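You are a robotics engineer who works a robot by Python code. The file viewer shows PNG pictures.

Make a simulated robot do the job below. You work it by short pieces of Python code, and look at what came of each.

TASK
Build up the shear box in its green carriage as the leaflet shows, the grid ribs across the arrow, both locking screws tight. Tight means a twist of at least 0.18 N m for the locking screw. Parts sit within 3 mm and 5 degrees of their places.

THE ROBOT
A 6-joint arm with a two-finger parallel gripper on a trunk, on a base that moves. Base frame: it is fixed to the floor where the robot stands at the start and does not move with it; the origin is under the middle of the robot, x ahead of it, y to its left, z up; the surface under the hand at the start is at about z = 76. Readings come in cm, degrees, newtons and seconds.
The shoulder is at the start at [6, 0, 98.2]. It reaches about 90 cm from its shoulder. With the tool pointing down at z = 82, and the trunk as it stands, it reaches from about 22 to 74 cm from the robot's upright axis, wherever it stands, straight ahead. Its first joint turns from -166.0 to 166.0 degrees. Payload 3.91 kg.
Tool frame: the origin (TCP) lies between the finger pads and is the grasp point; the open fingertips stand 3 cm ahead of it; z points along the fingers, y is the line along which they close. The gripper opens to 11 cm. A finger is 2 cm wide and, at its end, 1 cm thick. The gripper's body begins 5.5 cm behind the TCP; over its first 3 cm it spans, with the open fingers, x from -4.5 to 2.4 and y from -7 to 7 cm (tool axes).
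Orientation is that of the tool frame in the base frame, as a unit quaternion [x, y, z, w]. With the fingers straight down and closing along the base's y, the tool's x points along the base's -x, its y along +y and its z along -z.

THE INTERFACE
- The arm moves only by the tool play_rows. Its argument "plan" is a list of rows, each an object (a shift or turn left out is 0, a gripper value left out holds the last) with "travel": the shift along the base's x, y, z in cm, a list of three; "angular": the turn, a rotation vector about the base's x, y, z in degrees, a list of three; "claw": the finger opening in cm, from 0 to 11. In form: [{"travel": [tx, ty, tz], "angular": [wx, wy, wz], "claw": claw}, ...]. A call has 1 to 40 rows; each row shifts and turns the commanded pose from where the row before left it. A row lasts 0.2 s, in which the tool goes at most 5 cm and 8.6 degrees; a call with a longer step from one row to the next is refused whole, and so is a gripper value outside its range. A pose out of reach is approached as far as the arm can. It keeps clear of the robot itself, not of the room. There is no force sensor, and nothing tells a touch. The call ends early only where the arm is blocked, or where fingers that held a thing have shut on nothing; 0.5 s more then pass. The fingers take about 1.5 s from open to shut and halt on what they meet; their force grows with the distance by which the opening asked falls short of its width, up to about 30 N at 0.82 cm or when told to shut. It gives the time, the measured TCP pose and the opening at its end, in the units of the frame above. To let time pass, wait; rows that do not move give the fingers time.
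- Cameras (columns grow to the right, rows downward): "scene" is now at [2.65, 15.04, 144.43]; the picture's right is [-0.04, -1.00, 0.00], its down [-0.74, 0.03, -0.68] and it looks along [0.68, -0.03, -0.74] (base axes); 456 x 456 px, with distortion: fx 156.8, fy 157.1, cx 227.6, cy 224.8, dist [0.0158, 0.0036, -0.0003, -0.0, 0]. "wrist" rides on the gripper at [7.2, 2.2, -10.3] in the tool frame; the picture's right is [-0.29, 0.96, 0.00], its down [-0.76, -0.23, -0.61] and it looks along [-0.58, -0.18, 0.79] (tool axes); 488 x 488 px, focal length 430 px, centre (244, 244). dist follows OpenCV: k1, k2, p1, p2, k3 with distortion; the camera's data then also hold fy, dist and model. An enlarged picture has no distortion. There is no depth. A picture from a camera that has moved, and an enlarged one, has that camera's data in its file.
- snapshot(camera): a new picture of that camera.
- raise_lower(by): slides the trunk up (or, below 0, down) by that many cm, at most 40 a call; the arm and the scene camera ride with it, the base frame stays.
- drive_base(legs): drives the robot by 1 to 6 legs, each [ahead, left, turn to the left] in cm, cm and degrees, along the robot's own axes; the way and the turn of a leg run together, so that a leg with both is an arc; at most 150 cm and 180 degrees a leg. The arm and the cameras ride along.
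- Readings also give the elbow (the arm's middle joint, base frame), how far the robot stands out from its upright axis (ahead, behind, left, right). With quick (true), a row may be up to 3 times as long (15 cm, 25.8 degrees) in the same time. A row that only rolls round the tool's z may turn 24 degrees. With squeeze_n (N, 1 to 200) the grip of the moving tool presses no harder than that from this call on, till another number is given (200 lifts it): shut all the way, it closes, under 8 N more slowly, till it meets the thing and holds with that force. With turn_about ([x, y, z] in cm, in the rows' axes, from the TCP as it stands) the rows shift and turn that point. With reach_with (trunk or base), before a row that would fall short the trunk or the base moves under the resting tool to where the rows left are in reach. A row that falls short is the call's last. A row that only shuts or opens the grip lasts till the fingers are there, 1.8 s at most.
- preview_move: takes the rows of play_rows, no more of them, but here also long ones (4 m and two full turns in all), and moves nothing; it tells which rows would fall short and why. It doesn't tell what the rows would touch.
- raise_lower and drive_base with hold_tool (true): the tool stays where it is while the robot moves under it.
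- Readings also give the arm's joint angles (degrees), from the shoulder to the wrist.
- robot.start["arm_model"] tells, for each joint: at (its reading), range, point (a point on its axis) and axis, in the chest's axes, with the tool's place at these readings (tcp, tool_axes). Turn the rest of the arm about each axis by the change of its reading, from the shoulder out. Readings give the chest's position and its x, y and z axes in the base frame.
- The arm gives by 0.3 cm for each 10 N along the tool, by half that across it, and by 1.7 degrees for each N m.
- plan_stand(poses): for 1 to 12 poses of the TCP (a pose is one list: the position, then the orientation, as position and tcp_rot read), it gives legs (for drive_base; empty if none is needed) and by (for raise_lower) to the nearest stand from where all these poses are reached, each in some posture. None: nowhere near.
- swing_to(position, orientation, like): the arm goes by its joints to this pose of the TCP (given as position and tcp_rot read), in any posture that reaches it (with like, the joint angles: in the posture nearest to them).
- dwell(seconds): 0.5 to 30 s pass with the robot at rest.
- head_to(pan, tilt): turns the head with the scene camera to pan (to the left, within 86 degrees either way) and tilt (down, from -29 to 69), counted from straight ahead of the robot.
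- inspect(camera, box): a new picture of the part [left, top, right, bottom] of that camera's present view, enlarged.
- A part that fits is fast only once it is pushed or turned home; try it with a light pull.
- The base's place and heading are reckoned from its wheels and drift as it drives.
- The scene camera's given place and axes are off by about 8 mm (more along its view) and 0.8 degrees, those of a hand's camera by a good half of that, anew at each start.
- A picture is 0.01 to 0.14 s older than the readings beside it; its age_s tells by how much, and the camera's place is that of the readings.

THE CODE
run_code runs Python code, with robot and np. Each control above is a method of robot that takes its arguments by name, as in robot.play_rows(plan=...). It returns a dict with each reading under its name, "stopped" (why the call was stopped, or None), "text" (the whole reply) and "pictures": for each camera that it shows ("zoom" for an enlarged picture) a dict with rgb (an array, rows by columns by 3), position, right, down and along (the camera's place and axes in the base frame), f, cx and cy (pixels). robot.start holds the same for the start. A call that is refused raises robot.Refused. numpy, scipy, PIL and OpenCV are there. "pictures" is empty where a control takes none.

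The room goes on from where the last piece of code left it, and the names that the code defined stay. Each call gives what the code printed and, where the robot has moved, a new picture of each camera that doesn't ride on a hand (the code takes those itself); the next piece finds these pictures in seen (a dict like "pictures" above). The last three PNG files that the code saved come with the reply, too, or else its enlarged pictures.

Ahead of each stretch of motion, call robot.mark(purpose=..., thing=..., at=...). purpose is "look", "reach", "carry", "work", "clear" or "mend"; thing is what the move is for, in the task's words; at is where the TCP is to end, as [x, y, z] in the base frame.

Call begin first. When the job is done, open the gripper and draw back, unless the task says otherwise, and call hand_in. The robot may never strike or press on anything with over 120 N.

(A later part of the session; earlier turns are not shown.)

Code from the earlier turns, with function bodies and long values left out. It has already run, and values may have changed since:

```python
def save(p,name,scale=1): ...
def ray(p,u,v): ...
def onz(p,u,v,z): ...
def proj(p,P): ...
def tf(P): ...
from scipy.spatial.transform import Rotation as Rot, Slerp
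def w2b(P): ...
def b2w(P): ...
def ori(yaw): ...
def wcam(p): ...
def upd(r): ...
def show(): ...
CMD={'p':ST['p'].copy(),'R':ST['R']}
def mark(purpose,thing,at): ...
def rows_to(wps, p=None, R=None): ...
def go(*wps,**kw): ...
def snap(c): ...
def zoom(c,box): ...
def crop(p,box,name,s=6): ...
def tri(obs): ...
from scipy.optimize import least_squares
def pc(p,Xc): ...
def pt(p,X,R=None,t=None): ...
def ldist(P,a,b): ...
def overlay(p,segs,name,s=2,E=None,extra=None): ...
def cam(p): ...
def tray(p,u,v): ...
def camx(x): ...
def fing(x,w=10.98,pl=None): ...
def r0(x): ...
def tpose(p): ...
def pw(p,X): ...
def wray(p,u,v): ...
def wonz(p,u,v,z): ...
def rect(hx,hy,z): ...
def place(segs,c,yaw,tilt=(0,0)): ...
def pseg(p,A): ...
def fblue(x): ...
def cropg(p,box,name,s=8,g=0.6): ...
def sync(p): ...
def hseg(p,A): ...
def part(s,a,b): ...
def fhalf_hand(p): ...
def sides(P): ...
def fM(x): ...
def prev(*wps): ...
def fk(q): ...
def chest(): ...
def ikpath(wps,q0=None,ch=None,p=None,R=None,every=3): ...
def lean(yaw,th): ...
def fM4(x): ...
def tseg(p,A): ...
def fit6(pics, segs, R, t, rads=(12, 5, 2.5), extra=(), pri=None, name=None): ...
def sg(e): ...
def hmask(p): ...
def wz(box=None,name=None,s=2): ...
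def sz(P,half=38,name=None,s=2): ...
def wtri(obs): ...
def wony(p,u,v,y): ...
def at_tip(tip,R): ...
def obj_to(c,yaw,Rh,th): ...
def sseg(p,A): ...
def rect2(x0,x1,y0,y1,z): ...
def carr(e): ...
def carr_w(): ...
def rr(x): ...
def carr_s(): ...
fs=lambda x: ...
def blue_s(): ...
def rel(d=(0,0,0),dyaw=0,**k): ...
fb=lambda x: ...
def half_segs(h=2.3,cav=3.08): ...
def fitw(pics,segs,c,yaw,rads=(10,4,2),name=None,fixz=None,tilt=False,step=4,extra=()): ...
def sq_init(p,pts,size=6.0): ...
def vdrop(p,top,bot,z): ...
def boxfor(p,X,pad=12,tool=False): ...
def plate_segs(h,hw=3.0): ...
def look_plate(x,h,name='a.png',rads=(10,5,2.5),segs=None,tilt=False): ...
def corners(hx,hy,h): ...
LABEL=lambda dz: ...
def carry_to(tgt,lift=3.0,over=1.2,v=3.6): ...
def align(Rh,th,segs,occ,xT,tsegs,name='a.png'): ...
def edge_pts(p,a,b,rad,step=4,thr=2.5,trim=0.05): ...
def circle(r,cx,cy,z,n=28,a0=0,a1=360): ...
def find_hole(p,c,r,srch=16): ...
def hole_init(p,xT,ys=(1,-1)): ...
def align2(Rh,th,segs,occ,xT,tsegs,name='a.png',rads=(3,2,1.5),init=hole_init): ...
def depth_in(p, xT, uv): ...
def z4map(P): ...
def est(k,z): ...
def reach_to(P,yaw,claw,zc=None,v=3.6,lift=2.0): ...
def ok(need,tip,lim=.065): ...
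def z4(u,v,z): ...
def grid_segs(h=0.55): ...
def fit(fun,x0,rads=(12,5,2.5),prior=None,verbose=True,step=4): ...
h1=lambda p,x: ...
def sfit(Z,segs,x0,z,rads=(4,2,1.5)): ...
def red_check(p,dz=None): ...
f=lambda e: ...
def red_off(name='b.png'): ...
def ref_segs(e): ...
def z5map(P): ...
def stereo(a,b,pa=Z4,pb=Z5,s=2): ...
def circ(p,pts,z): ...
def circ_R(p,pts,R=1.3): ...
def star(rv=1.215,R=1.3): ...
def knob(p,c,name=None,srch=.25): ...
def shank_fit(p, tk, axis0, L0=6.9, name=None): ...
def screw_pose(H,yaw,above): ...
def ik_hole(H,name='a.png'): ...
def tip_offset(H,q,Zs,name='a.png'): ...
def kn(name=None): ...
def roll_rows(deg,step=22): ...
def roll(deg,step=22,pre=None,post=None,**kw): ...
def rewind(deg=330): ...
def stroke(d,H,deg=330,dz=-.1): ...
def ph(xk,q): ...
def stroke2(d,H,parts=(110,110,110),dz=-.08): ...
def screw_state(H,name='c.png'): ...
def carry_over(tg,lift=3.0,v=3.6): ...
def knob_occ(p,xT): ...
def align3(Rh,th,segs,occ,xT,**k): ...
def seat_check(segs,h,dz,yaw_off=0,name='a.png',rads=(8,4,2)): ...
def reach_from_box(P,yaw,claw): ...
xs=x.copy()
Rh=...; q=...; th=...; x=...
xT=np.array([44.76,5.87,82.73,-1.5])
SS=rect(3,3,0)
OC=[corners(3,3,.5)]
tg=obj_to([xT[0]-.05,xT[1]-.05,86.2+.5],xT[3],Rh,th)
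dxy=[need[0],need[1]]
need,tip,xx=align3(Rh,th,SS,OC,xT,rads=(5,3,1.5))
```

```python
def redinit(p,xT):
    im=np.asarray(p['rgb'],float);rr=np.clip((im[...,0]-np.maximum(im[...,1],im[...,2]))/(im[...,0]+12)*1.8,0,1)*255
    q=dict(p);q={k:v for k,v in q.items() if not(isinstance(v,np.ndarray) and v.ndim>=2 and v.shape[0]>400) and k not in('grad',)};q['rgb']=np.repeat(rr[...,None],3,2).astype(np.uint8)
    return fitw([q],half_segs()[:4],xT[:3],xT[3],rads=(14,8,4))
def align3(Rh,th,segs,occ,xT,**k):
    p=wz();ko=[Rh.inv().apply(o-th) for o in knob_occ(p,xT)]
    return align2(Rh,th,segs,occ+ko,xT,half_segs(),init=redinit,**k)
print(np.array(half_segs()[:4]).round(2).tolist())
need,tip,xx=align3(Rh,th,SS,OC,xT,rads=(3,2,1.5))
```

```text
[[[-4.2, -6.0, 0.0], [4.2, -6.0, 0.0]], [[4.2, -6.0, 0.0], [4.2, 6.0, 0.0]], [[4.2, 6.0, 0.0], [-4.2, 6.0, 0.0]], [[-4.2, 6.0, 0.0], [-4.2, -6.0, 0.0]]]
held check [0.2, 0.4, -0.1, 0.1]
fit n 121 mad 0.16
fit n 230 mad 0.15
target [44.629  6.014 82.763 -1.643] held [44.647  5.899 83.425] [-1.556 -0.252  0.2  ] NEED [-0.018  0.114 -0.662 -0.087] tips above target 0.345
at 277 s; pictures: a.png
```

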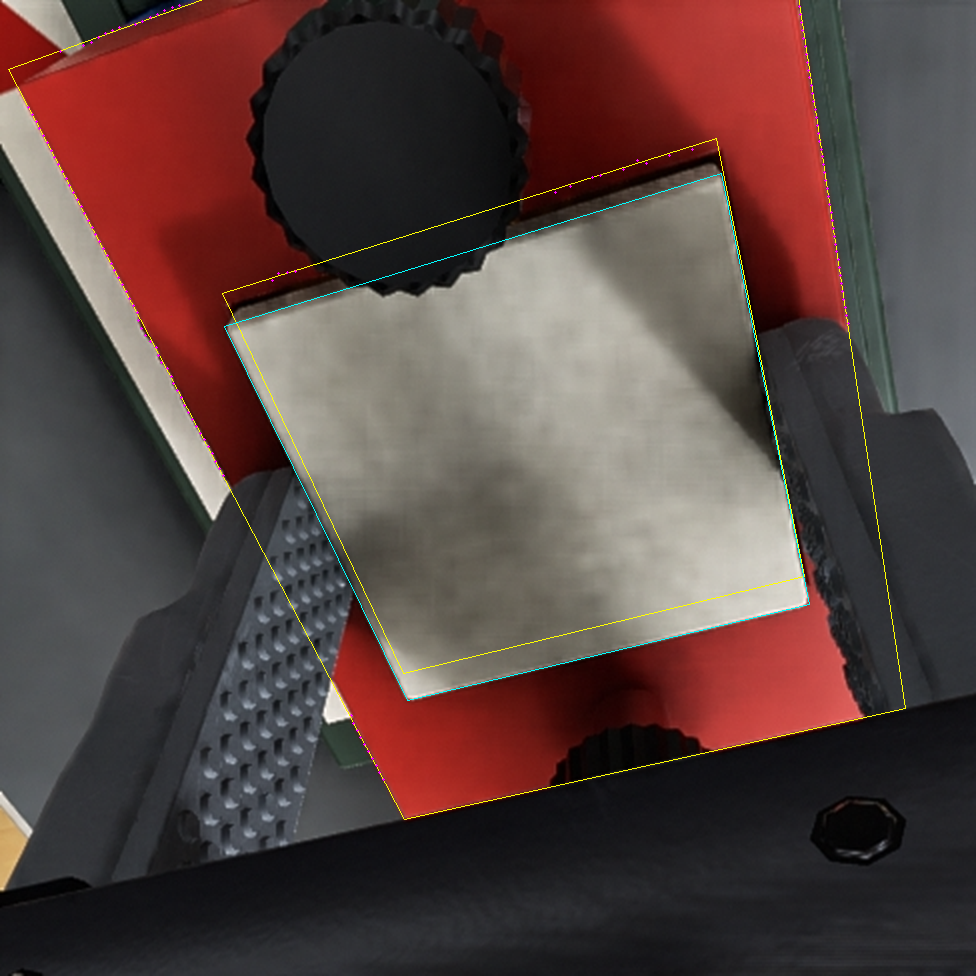

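```python
_ri=redinit
def redinit2(p,xT):
    x=_ri(p,xT);x[1]=xT[1];return x
def align3(Rh,th,segs,occ,xT,**k):
    p=wz();ko=[Rh.inv().apply(o-th) for o in knob_occ(p,xT)]
    return align2(Rh,th,segs,occ+ko,xT,half_segs(),init=redinit2,**k)
need,tip,xx=align3(Rh,th,SS,OC,xT,rads=(3,2,1.5))
```

```text
held check [0.2, 0.4, -0.1, 0.1]
fit n 121 mad 0.17
fit n 225 mad 0.15
target [44.625  5.843 82.759 -1.604] held [44.647  5.899 83.425] [-1.556 -0.252  0.2  ] NEED [-0.022 -0.056 -0.666 -0.048] tips above target 0.348
at 277 s; pictures: a.png
```

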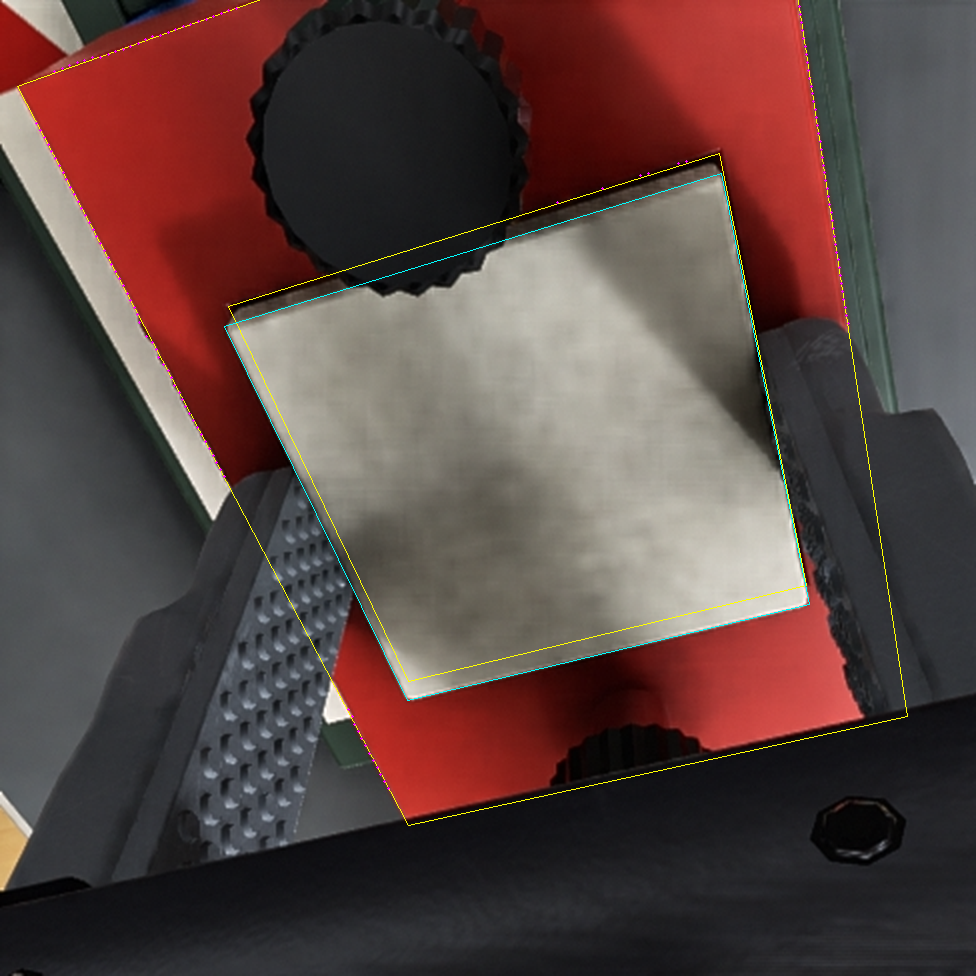

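```python
xT=xx[:4].copy();dxy=[need[0],need[1]*1.2]
r=go(rel([*dxy,-.1]),rel([*dxy,-(tip-.08)],v=.2))
need,tip,xx=align3(Rh,th,SS,OC,xT,rads=(4,2,1.5));print(ok(need,tip))
```

```text
t 277.9 p [44.71  5.9  85.79] yaw,ry,rx [-91.43  -0.32   0.35] w 5.93 stopped None J [3.9, 29.3, 0.0, 103.5, 0.5, 46.8, 87.8]
held check [0.3, 0.3, -0.0, 0.1]
fit n 124 mad 0.18
fit n 225 mad 0.16
target [44.746  5.83  82.74  -1.597] held [44.793  5.914 83.123] [-1.535 -0.277  0.131] NEED [-0.047 -0.084 -0.382 -0.063] tips above target 0.065
False
at 278 s; pictures: scene, a.png
```

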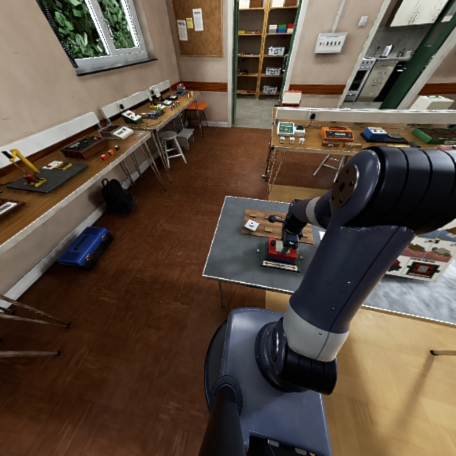

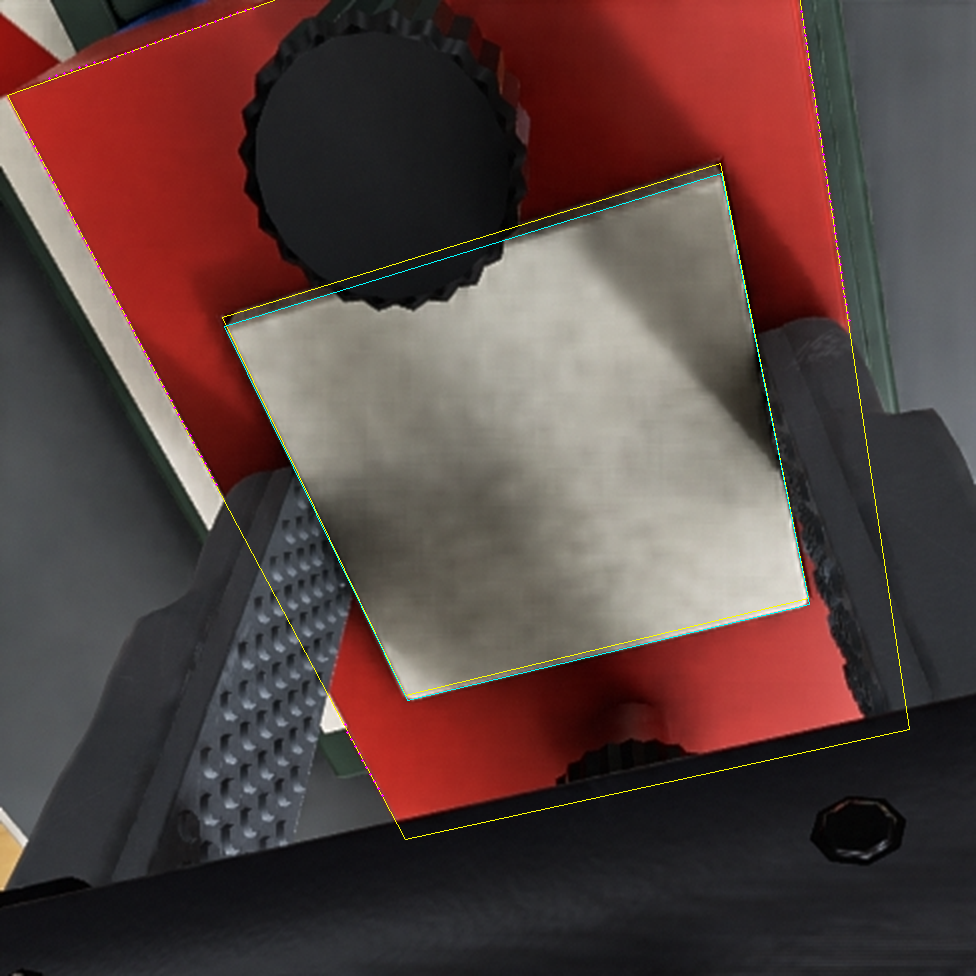

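```python
mark('clear','porous stone',CMD['p'])
r=go(rel([-.02,-.06,0]),dict(claw=7.4))
p=wz();p2=wz([100,40,380,320])
for q in(p,p2): q['occ']=knob_occ(q,xT)
xr=fitw([p,p2],half_segs(),xT[:3]+[.1,0,0],xT[3],rads=(5,3,1.5),name='c.png');print(xr)
xp=fitw([p2],[SS[0],[[3,-3,0],[3,2.4,0]],[[-3,2.4,0],[-3,-3,0]]],xr[:3]+[0,0,-.58],xr[3],rads=(8,4,2),name='a.png',tilt=True);print('rel',xp[:4]-xr[:4],xp[4:])
Zs=sz(xT[:3],half=14);cropg(Zs,(0,0,456,456),'b.png',2,.8)
```

```text
t 278.6 p [44.7   5.78 85.79] yaw,ry,rx [-91.43  -0.16   0.3 ] w 7.43 stopped None J [4.0, 29.3, 0.0, 103.5, 0.5, 46.8, 87.7]
fit n 522 mad 0.22
[44.69   5.814 82.677 -1.577 -0.    -0.   ]
fit n 165 mad 0.06
rel [ 0.056 -0.007 -0.458  0.045] [ 0.149 -0.149]
at 279 s; pictures: scene, c.png, a.png, b.png
```

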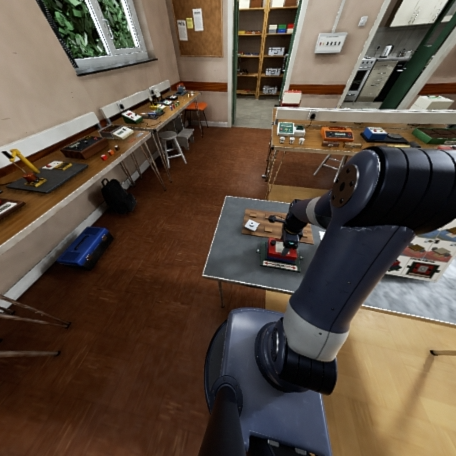

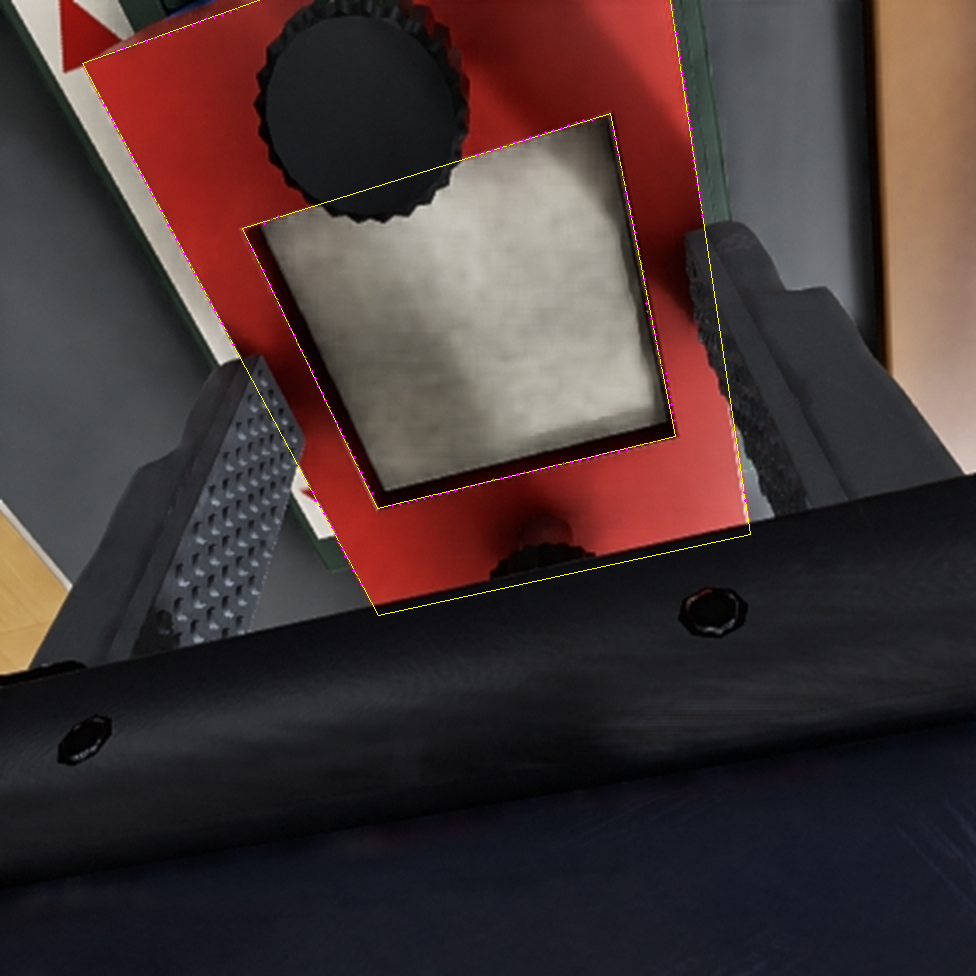

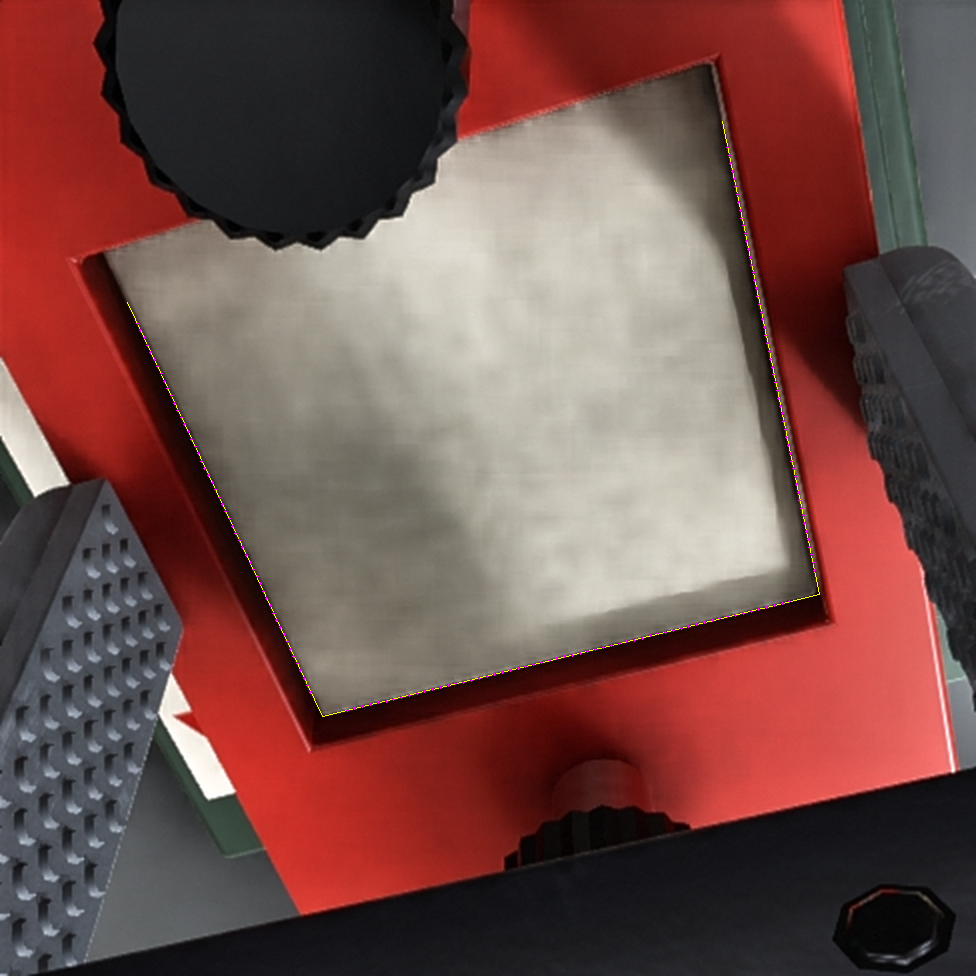

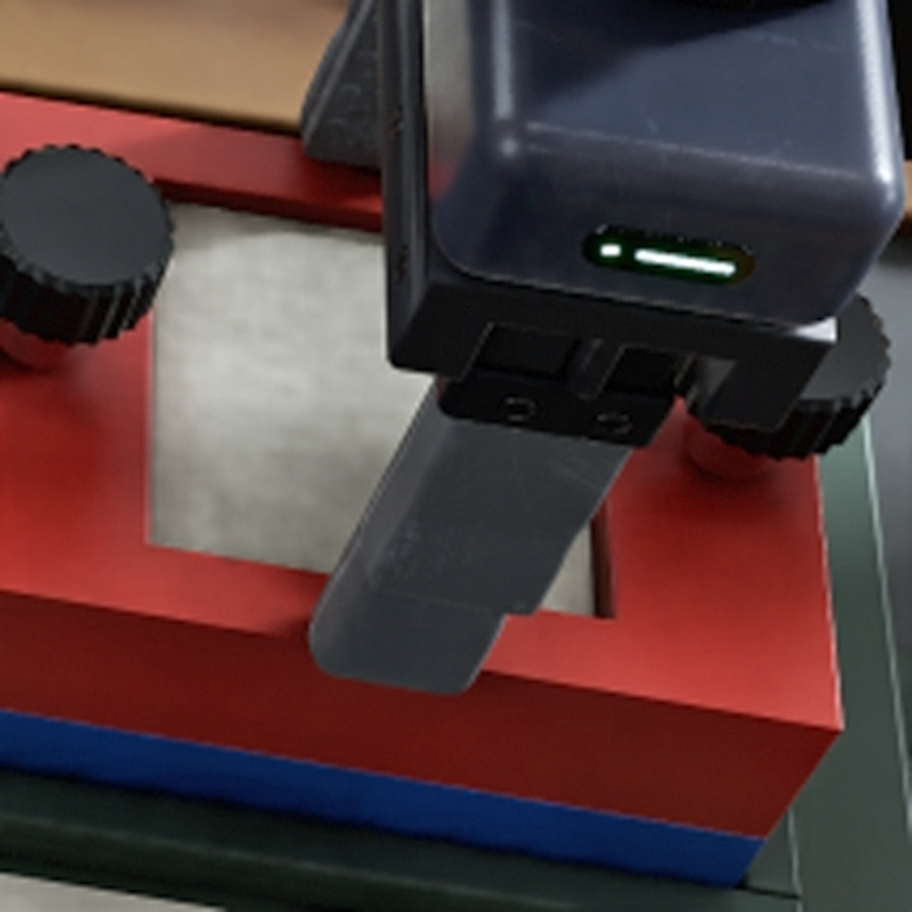

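```python
c,yw=est('cap',79.0);print(c,yw);sync(p2);xT=np.array([44.73,5.85,82.73,-1.58])
mark('reach','loading cap',c+[0,0,2.45])
r=reach_from_box(c+[-.1,.1,5.0],yw-90,7.6)
q,x,Rh,th=look_plate([*(c+[-.1,.1,0]),yw],1.2,segs=rect(3,3,0))
```

```text
[58.859 20.326 79.   ] -21.3150371820636
t 282.2 p [58.71 20.44 83.94] yaw,ry,rx [-111.2     0.14   -0.18] w 7.43 stopped None J [-13.0, 49.7, 0.0, 70.5, -0.2, 59.9, 124.9]
fit n 135 mad 0.08
fit n 308 mad 0.13
world [ 58.813  20.279  78.739 -22.01   -0.     -0.   ] in tool [-0.026  0.129  5.218] depth -2.218 rel [89.2    0.165  0.034]
at 282 s; pictures: scene, a.png
```

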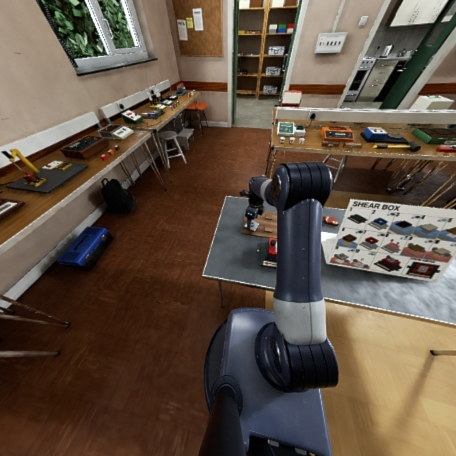

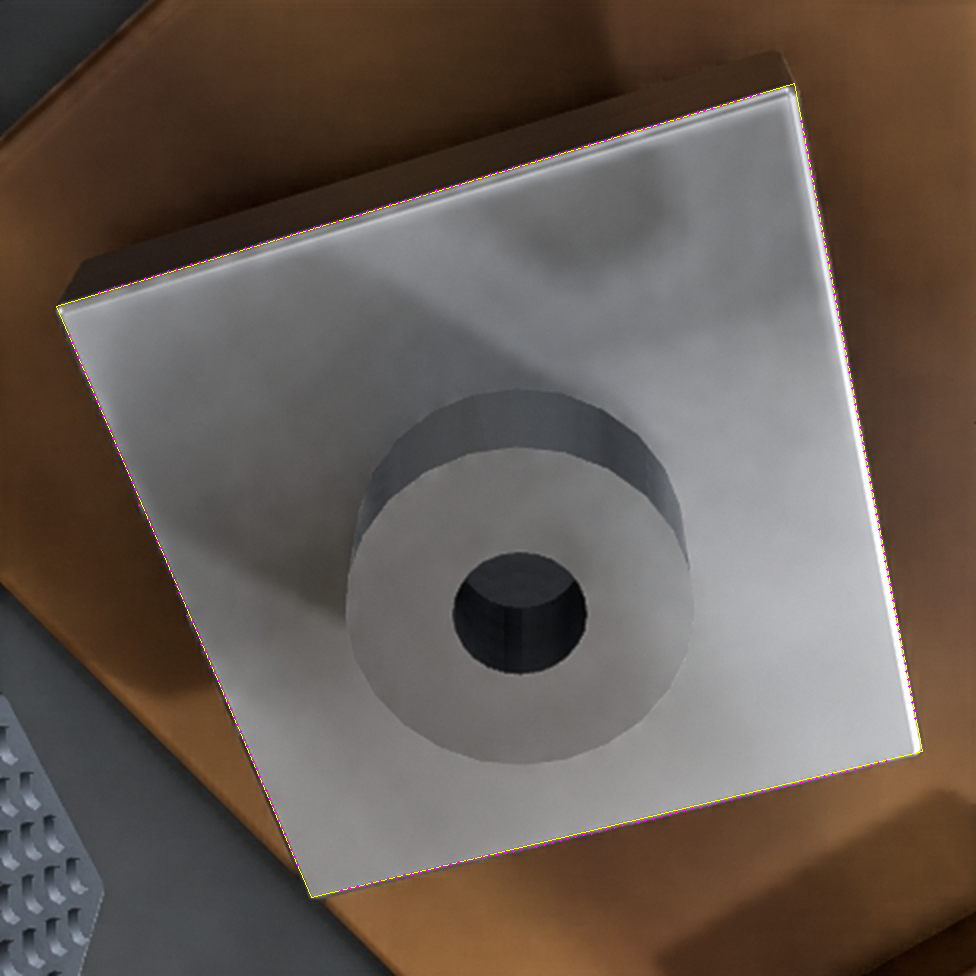

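```python
xc=x.copy();sync(q)
print('thick',vdrop(q,(795,85),(778,51),xc[2]),vdrop(q,(57,307),(84,260),xc[2]))
pts=[(520,447),(347,610),(693,605),(520,765)];pin=[(520,552),(454,612),(587,612),(520,674)]
f=lambda v:[np.linalg.norm(wonz(q,a/2,b/2,xc[2]+v[0])[:2]-xc[:2])-v[1] for a,b in pts]+[np.linalg.norm(wonz(q,a/2,b/2,xc[2]+v[0])[:2]-xc[:2])-v[2] for a,b in pin]
s=least_squares(f,[1,1.3,.5]);print('boss h,R,r',s.x,s.fun.round(3));BOSS=s.x
r=go(dict(p=xc[:3]+[0,0,3.8],yaw=xc[3]-90,v=1.4),dict(p=xc[:3]+[0,0,2.53],v=.7))
q,x,Rh,th=look_plate(xc,1.0,segs=SS,rads=(6,3,2))
if .38<3-th[2]<.6 and abs(th[1])<.2 and abs(th[0])<.2:
    r=go(dict(claw=0),squeeze_n=26)
    q,x,Rh,th=look_plate(x,1.0,segs=SS,rads=(4,2.5,2));sync(q)
```

```text
thick 1.106322451510887 1.1870587621742912
boss h,R,r [1.302 1.408 0.542] [ 0.006 -0.002 -0.013  0.008  0.004 -0.001 -0.004  0.001]
t 283.5 p [58.85 20.37 81.3 ] yaw,ry,rx [-112.14   -0.27   -0.21] w 7.43 stopped None J [-13.0, 52.0, 0.0, 71.3, -0.3, 56.4, 125.9]
fit n 151 mad 0.12
fit n 302 mad 0.23
world [ 58.851  20.386  78.765 -21.943   0.     -0.   ] in tool [0.044 0.046 2.589] depth 0.411 rel [90.205  0.114 -0.283]
t 284.4 p [58.89 20.39 81.55] yaw,ry,rx [-112.14   -0.11   -0.23] w 5.99 stopped None J [-13.0, 52.1, 0.0, 71.1, -0.3, 56.7, 125.9]
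fit n 110 mad 0.1
fit n 227 mad 0.16
world [ 58.889  20.411  78.848 -21.983  -0.     -0.   ] in tool [0.065 0.006 2.599] depth 0.401 rel [90.158  0.177 -0.183]
at 284 s; pictures: scene, a.png
```

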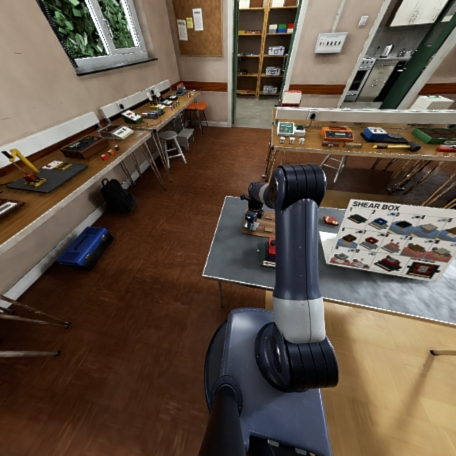

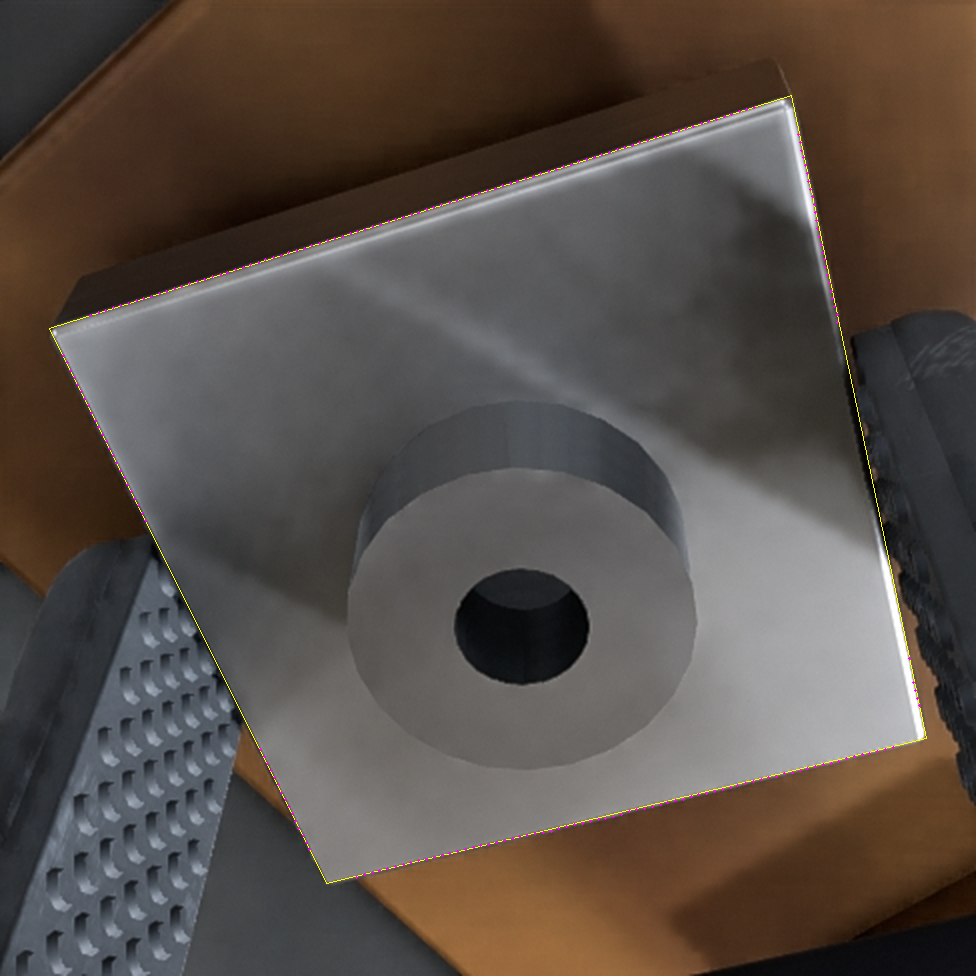

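```python
OC=[corners(3,3,1.1),np.array([[1.45*np.cos(a),1.45*np.sin(a),l] for l in(0,1.35) for a in np.linspace(0,6.28,12)])]
tg=obj_to([xT[0]+.05,xT[1]+.08,86.3+1.05],xT[3],Rh,th)
mark('carry','loading cap',[xT[0],xT[1],85.9])
r=carry_over(tg,lift=4.0,v=3.0)
need,tip,xx=align3(Rh,th,SS,OC,xT,rads=(5,3,1.5))
```

```text
t 288.1 p [44.62  6.03 90.01] yaw,ry,rx [-91.73   0.05   0.15] w 5.98 stopped None J [3.8, 24.4, 0.0, 101.4, 0.3, 54.2, 88.4]
held check [1.1, -1.1, 0.2, 0.6]
fit n 0 mad nan
fit n 112 mad 0.35
target [44.889  5.871 82.819 -1.543] held [44.549  6.007 87.387] [-1.573  0.22   0.38 ] NEED [ 0.34  -0.136 -4.567  0.029] tips above target 4.167
at 288 s; pictures: scene, a.png
```

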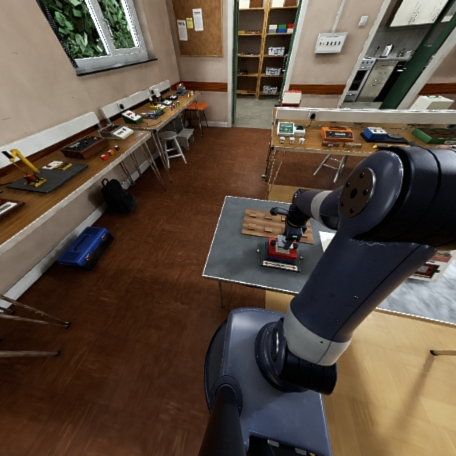

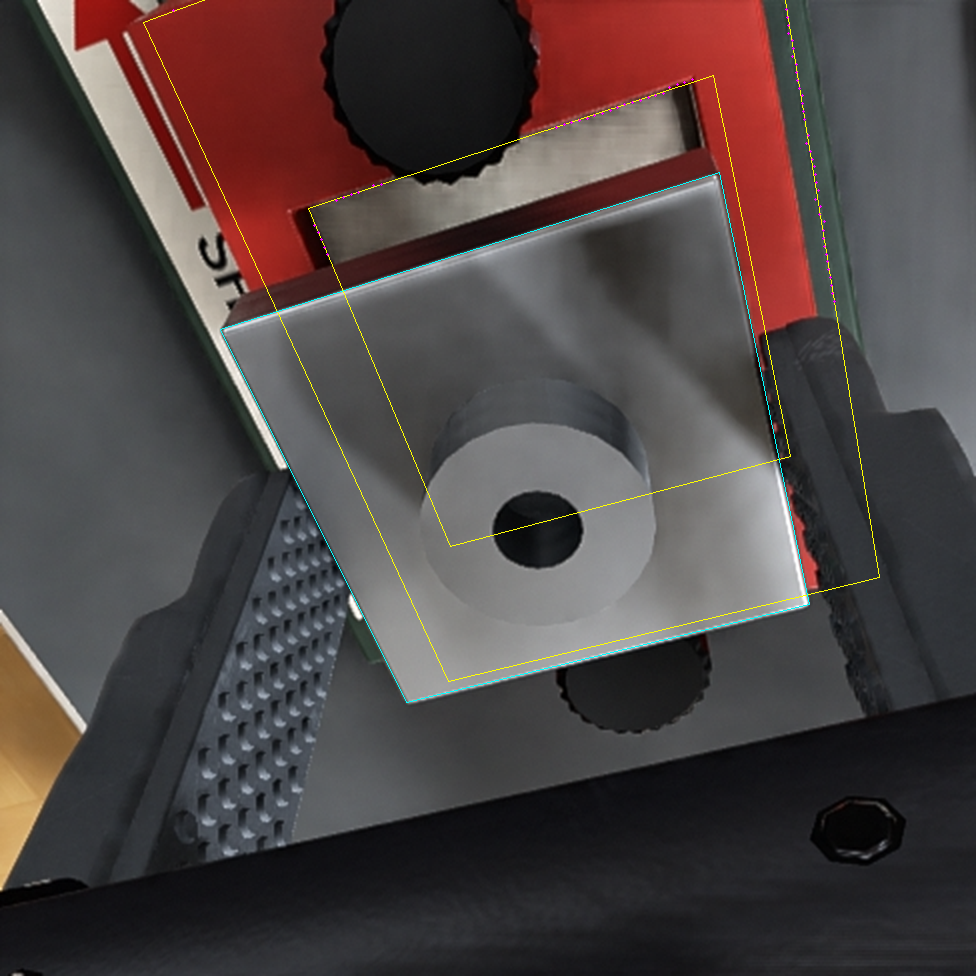

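```python
p2=wz([40,0,400,360]);R_,t_=tpose(p2)
a=wonz(p2,290/2,210/2,82.73);b=wonz(p2,694/2,76/2,82.73);print(a,b)
x0=np.array([*((a+b)/2+Rot.from_euler('z',-1.58,degrees=True).apply([0,-3.1,0])),-1.58]);print(x0)
q,x,Rh2,th2=look_plate([*(R_.apply(th)+t_),-1.57],1.0,segs=SS,rads=(4,2.5,2),tilt=True,name=None)
def align4(Rh,th,segs,occ,xT,**k):
    p=wz();ko=[Rh.inv().apply(o-th) for o in knob_occ(p,xT)]
    return align2(Rh,th,segs,occ+ko,xT,half_segs(),init=None,**k)
need,tip,xx=align4(Rh,th,SS,OC,x0,rads=(4,2.5,1.5))
```

```text
[41.602  9.085 82.73 ] [47.795  8.932 82.73 ]
[44.613  5.91  82.73  -1.58 ]
fit n 110 mad 0.14
fit n 231 mad 0.13
world [44.527  5.998 87.389 -1.433  0.166 -0.219] in tool [ 0.056 -0.016  2.597] depth 0.403 rel [90.296 -0.42  -0.11 ]
held check [1.1, -1.1, 0.2, 0.7]
fit n 180 mad 0.13
target [44.612  5.935 82.737 -1.435] held [44.549  6.007 87.387] [-1.573  0.22   0.38 ] NEED [ 0.062 -0.072 -4.649  0.137] tips above target 4.248
at 288 s; pictures: a.png
```

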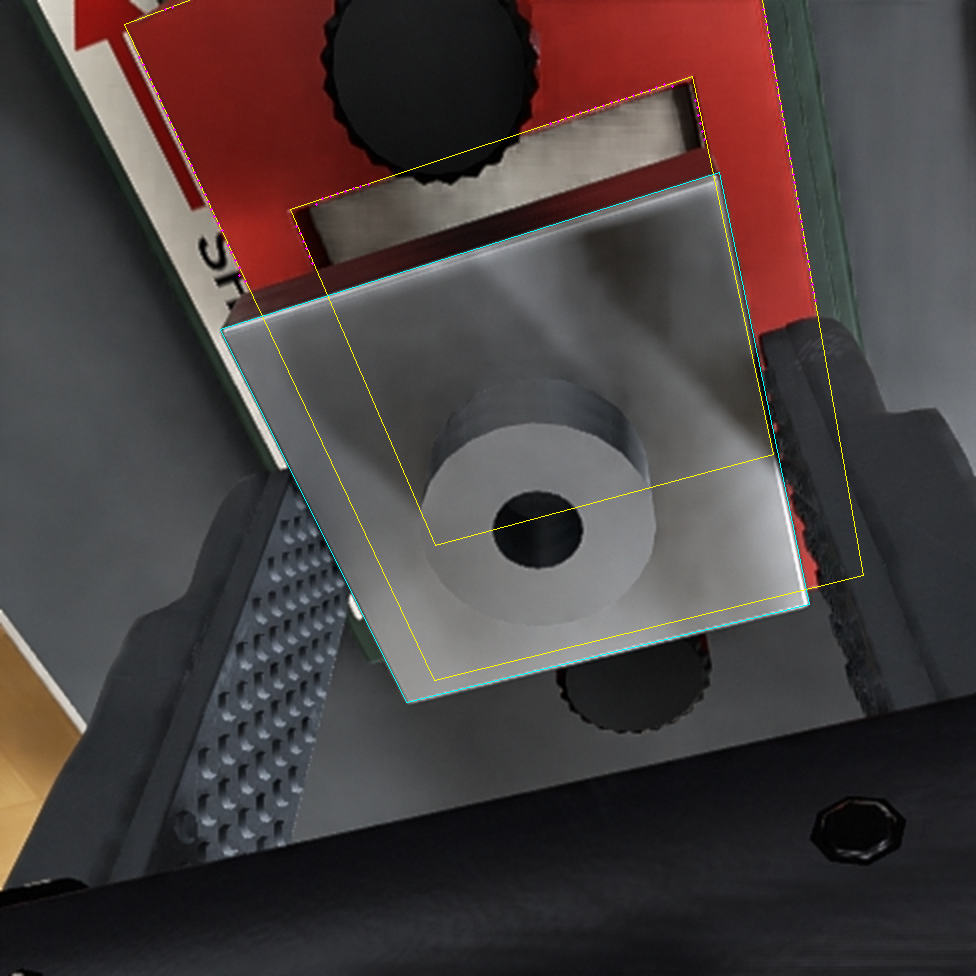

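```python
Rh,th=Rh2,th2
import io,contextlib
def multi(p,xT):
    best=None
    for dx in(-.15,0,.15):
        for dy in(-.1,.05):
            with contextlib.redirect_stdout(io.StringIO()):
                x=fitw([p],half_segs(),xT[:3]+[dx,dy,0],xT[3],rads=(5,3,1.5))
            n=sum(len(e) for e in fit.E)-600*max(0,abs(x[2]-82.73)-.07)
            if best is None or n>best[0]: best=(n,x)
    return best[1]
def align5(Rh,th,segs,occ,xT,**k):
    p=wz();ko=[Rh.inv().apply(o-th) for o in knob_occ(p,xT)]
    return align2(Rh,th,segs,occ+ko,xT,half_segs(),init=multi,**k)
xT=np.array([44.7,5.86,82.73,-1.55]);dxy=[.08,-.065]
r=go(rel([*dxy,-.5],v=.6),rel([*dxy,-3.33],v=.9))
need,tip,xx=align5(Rh,th,SS,OC,xT,rads=(3,2,1.5))
```

```text
t 289.5 p [44.97  5.95 86.47] yaw,ry,rx [-91.73   0.05   0.15] w 5.98 stopped None J [3.7, 28.7, 0.0, 102.8, 0.3, 48.4, 88.4]
held check [0.2, 1.8, 0.2, -0.1]
fit n 254 mad 0.16
target [44.755  5.864 82.712 -1.571] held [44.904  5.985 83.868] [-1.436  0.074 -0.241] NEED [-0.149 -0.121 -1.156 -0.135] tips above target 0.753
at 290 s; pictures: scene, a.png
```

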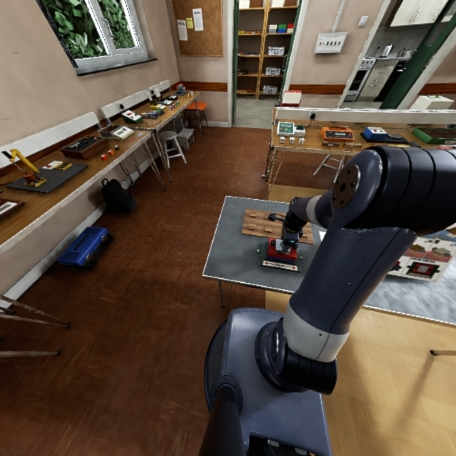

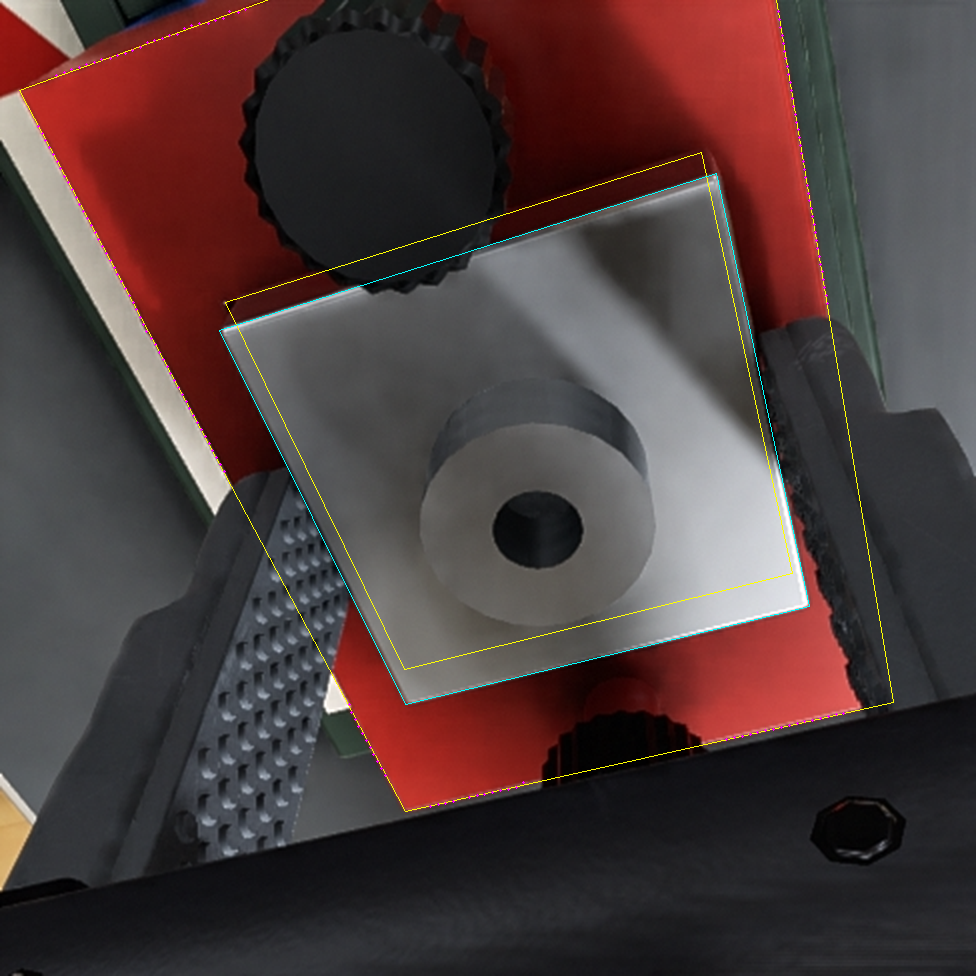

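```python
r=go(rel([need[0],need[1]*1.1,0]))
need,tip,xx=align5(Rh,th,SS,OC,xT,rads=(3,2,1.5))
if ok(need,0):
    r=go(rel([need[0]*.5,need[1]*.5,-(tip-.14)],v=.25))
    need,tip,xx=align5(Rh,th,SS,OC,xT,rads=(3,2,1.5))
```

```text
t 290.0 p [44.75  5.76 86.69] yaw,ry,rx [-91.73   0.05   0.15] w 5.98 stopped None J [4.0, 28.5, 0.0, 102.9, 0.3, 48.5, 88.0]
held check [0.2, 1.9, 0.2, -0.2]
fit n 298 mad 0.2
target [44.692  5.869 82.805 -1.582] held [44.733  5.781 84.021] [-1.449  0.13  -0.211] NEED [-0.041  0.088 -1.216 -0.133] tips above target 0.813
at 290 s; pictures: scene, a.png
```

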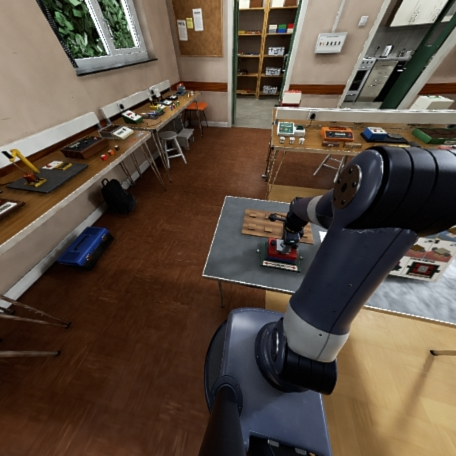

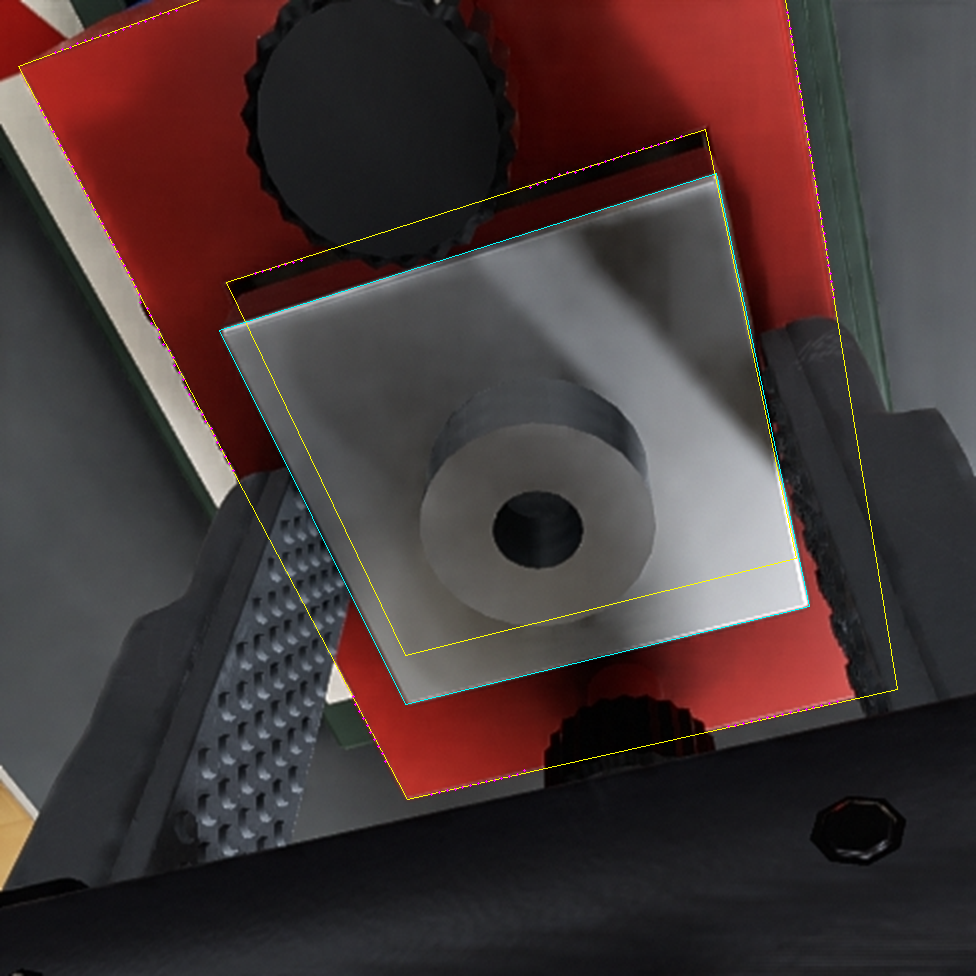

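```python
r=go(rel([-.03,.06,-.05]))
need,tip,xx=align5(Rh,th,SS,OC,xT,rads=(3,2,1.5))
if ok(need,0):
    r=go(rel([need[0]*.5,need[1]*.5,-(tip-.14)],v=.25))
    need,tip,xx=align5(Rh,th,SS,OC,xT,rads=(3,2,1.5))
```

```text
t 290.5 p [44.62  5.88 86.52] yaw,ry,rx [-91.73   0.05   0.15] w 5.98 stopped None J [3.9, 28.4, 0.0, 103.3, 0.3, 48.2, 88.2]
held check [0.2, 0.9, 0.1, -0.2]
fit n 301 mad 0.18
target [44.678  5.911 82.755 -1.501] held [44.562  5.923 83.911] [-1.437  0.148 -0.245] NEED [ 0.117 -0.011 -1.156 -0.064] tips above target 0.753
at 291 s; pictures: scene, a.png
```

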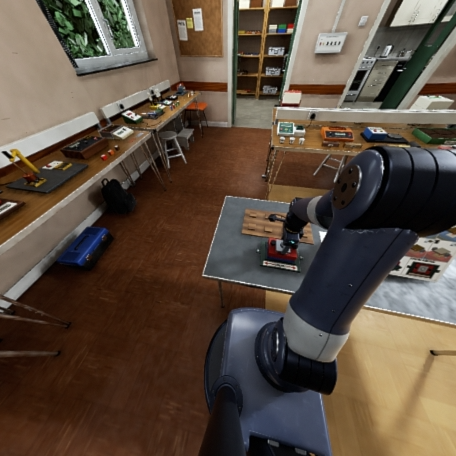

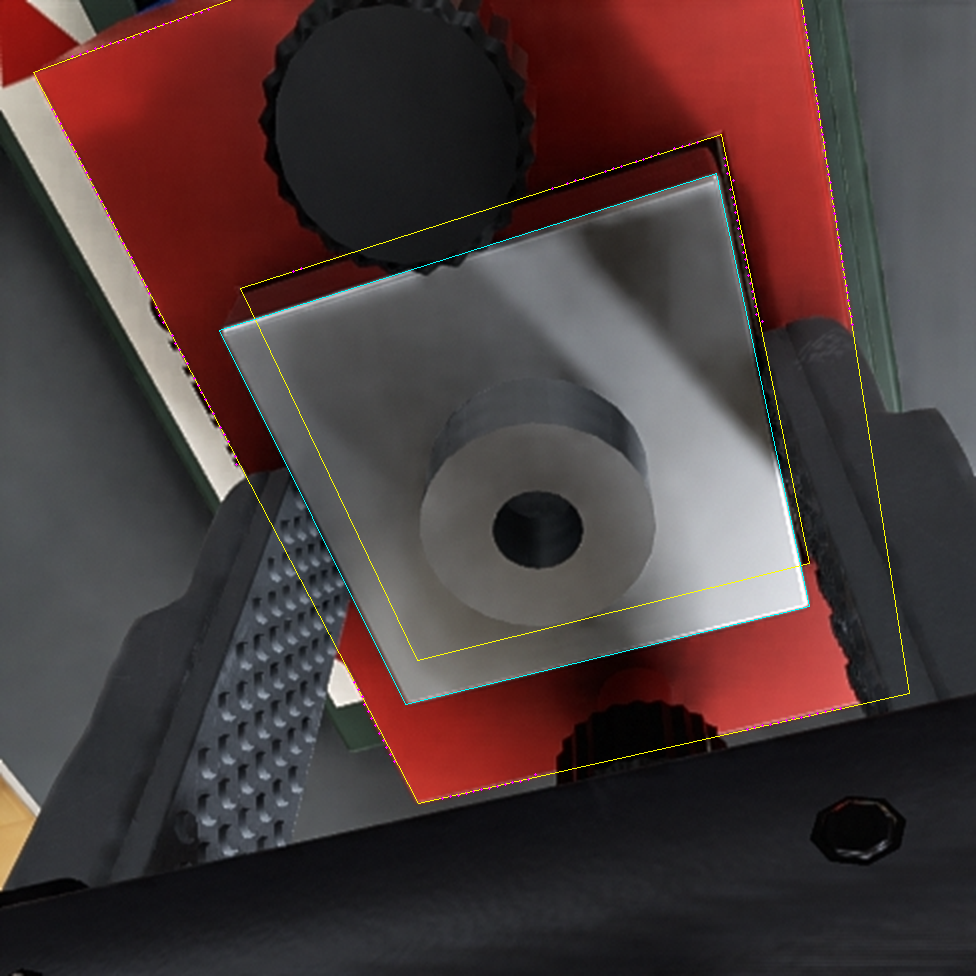

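```python
r=go(rel([.09,0,0]),rel([.09,0,-.25],v=.15))
need,tip,xx=align5(Rh,th,SS,OC,xT,rads=(3,2,1.5))
Zs=sz(xT[:3],half=14);cropg(Zs,(0,0,456,456),'b.png',2,.8)
```

```text
t 291.5 p [44.81  5.87 86.42] yaw,ry,rx [-91.73   0.05   0.15] w 5.98 stopped None J [3.9, 28.9, 0.0, 103.1, 0.3, 47.9, 88.2]
held check [0.2, 1.8, 0.2, -0.2]
fit n 212 mad 0.16
target [44.765  5.88  82.807 -1.578] held [44.79   5.921 83.7  ] [-1.385  0.117 -0.245] NEED [-0.025 -0.041 -0.893 -0.193] tips above target 0.49
at 292 s; pictures: scene, a.png, b.png
```

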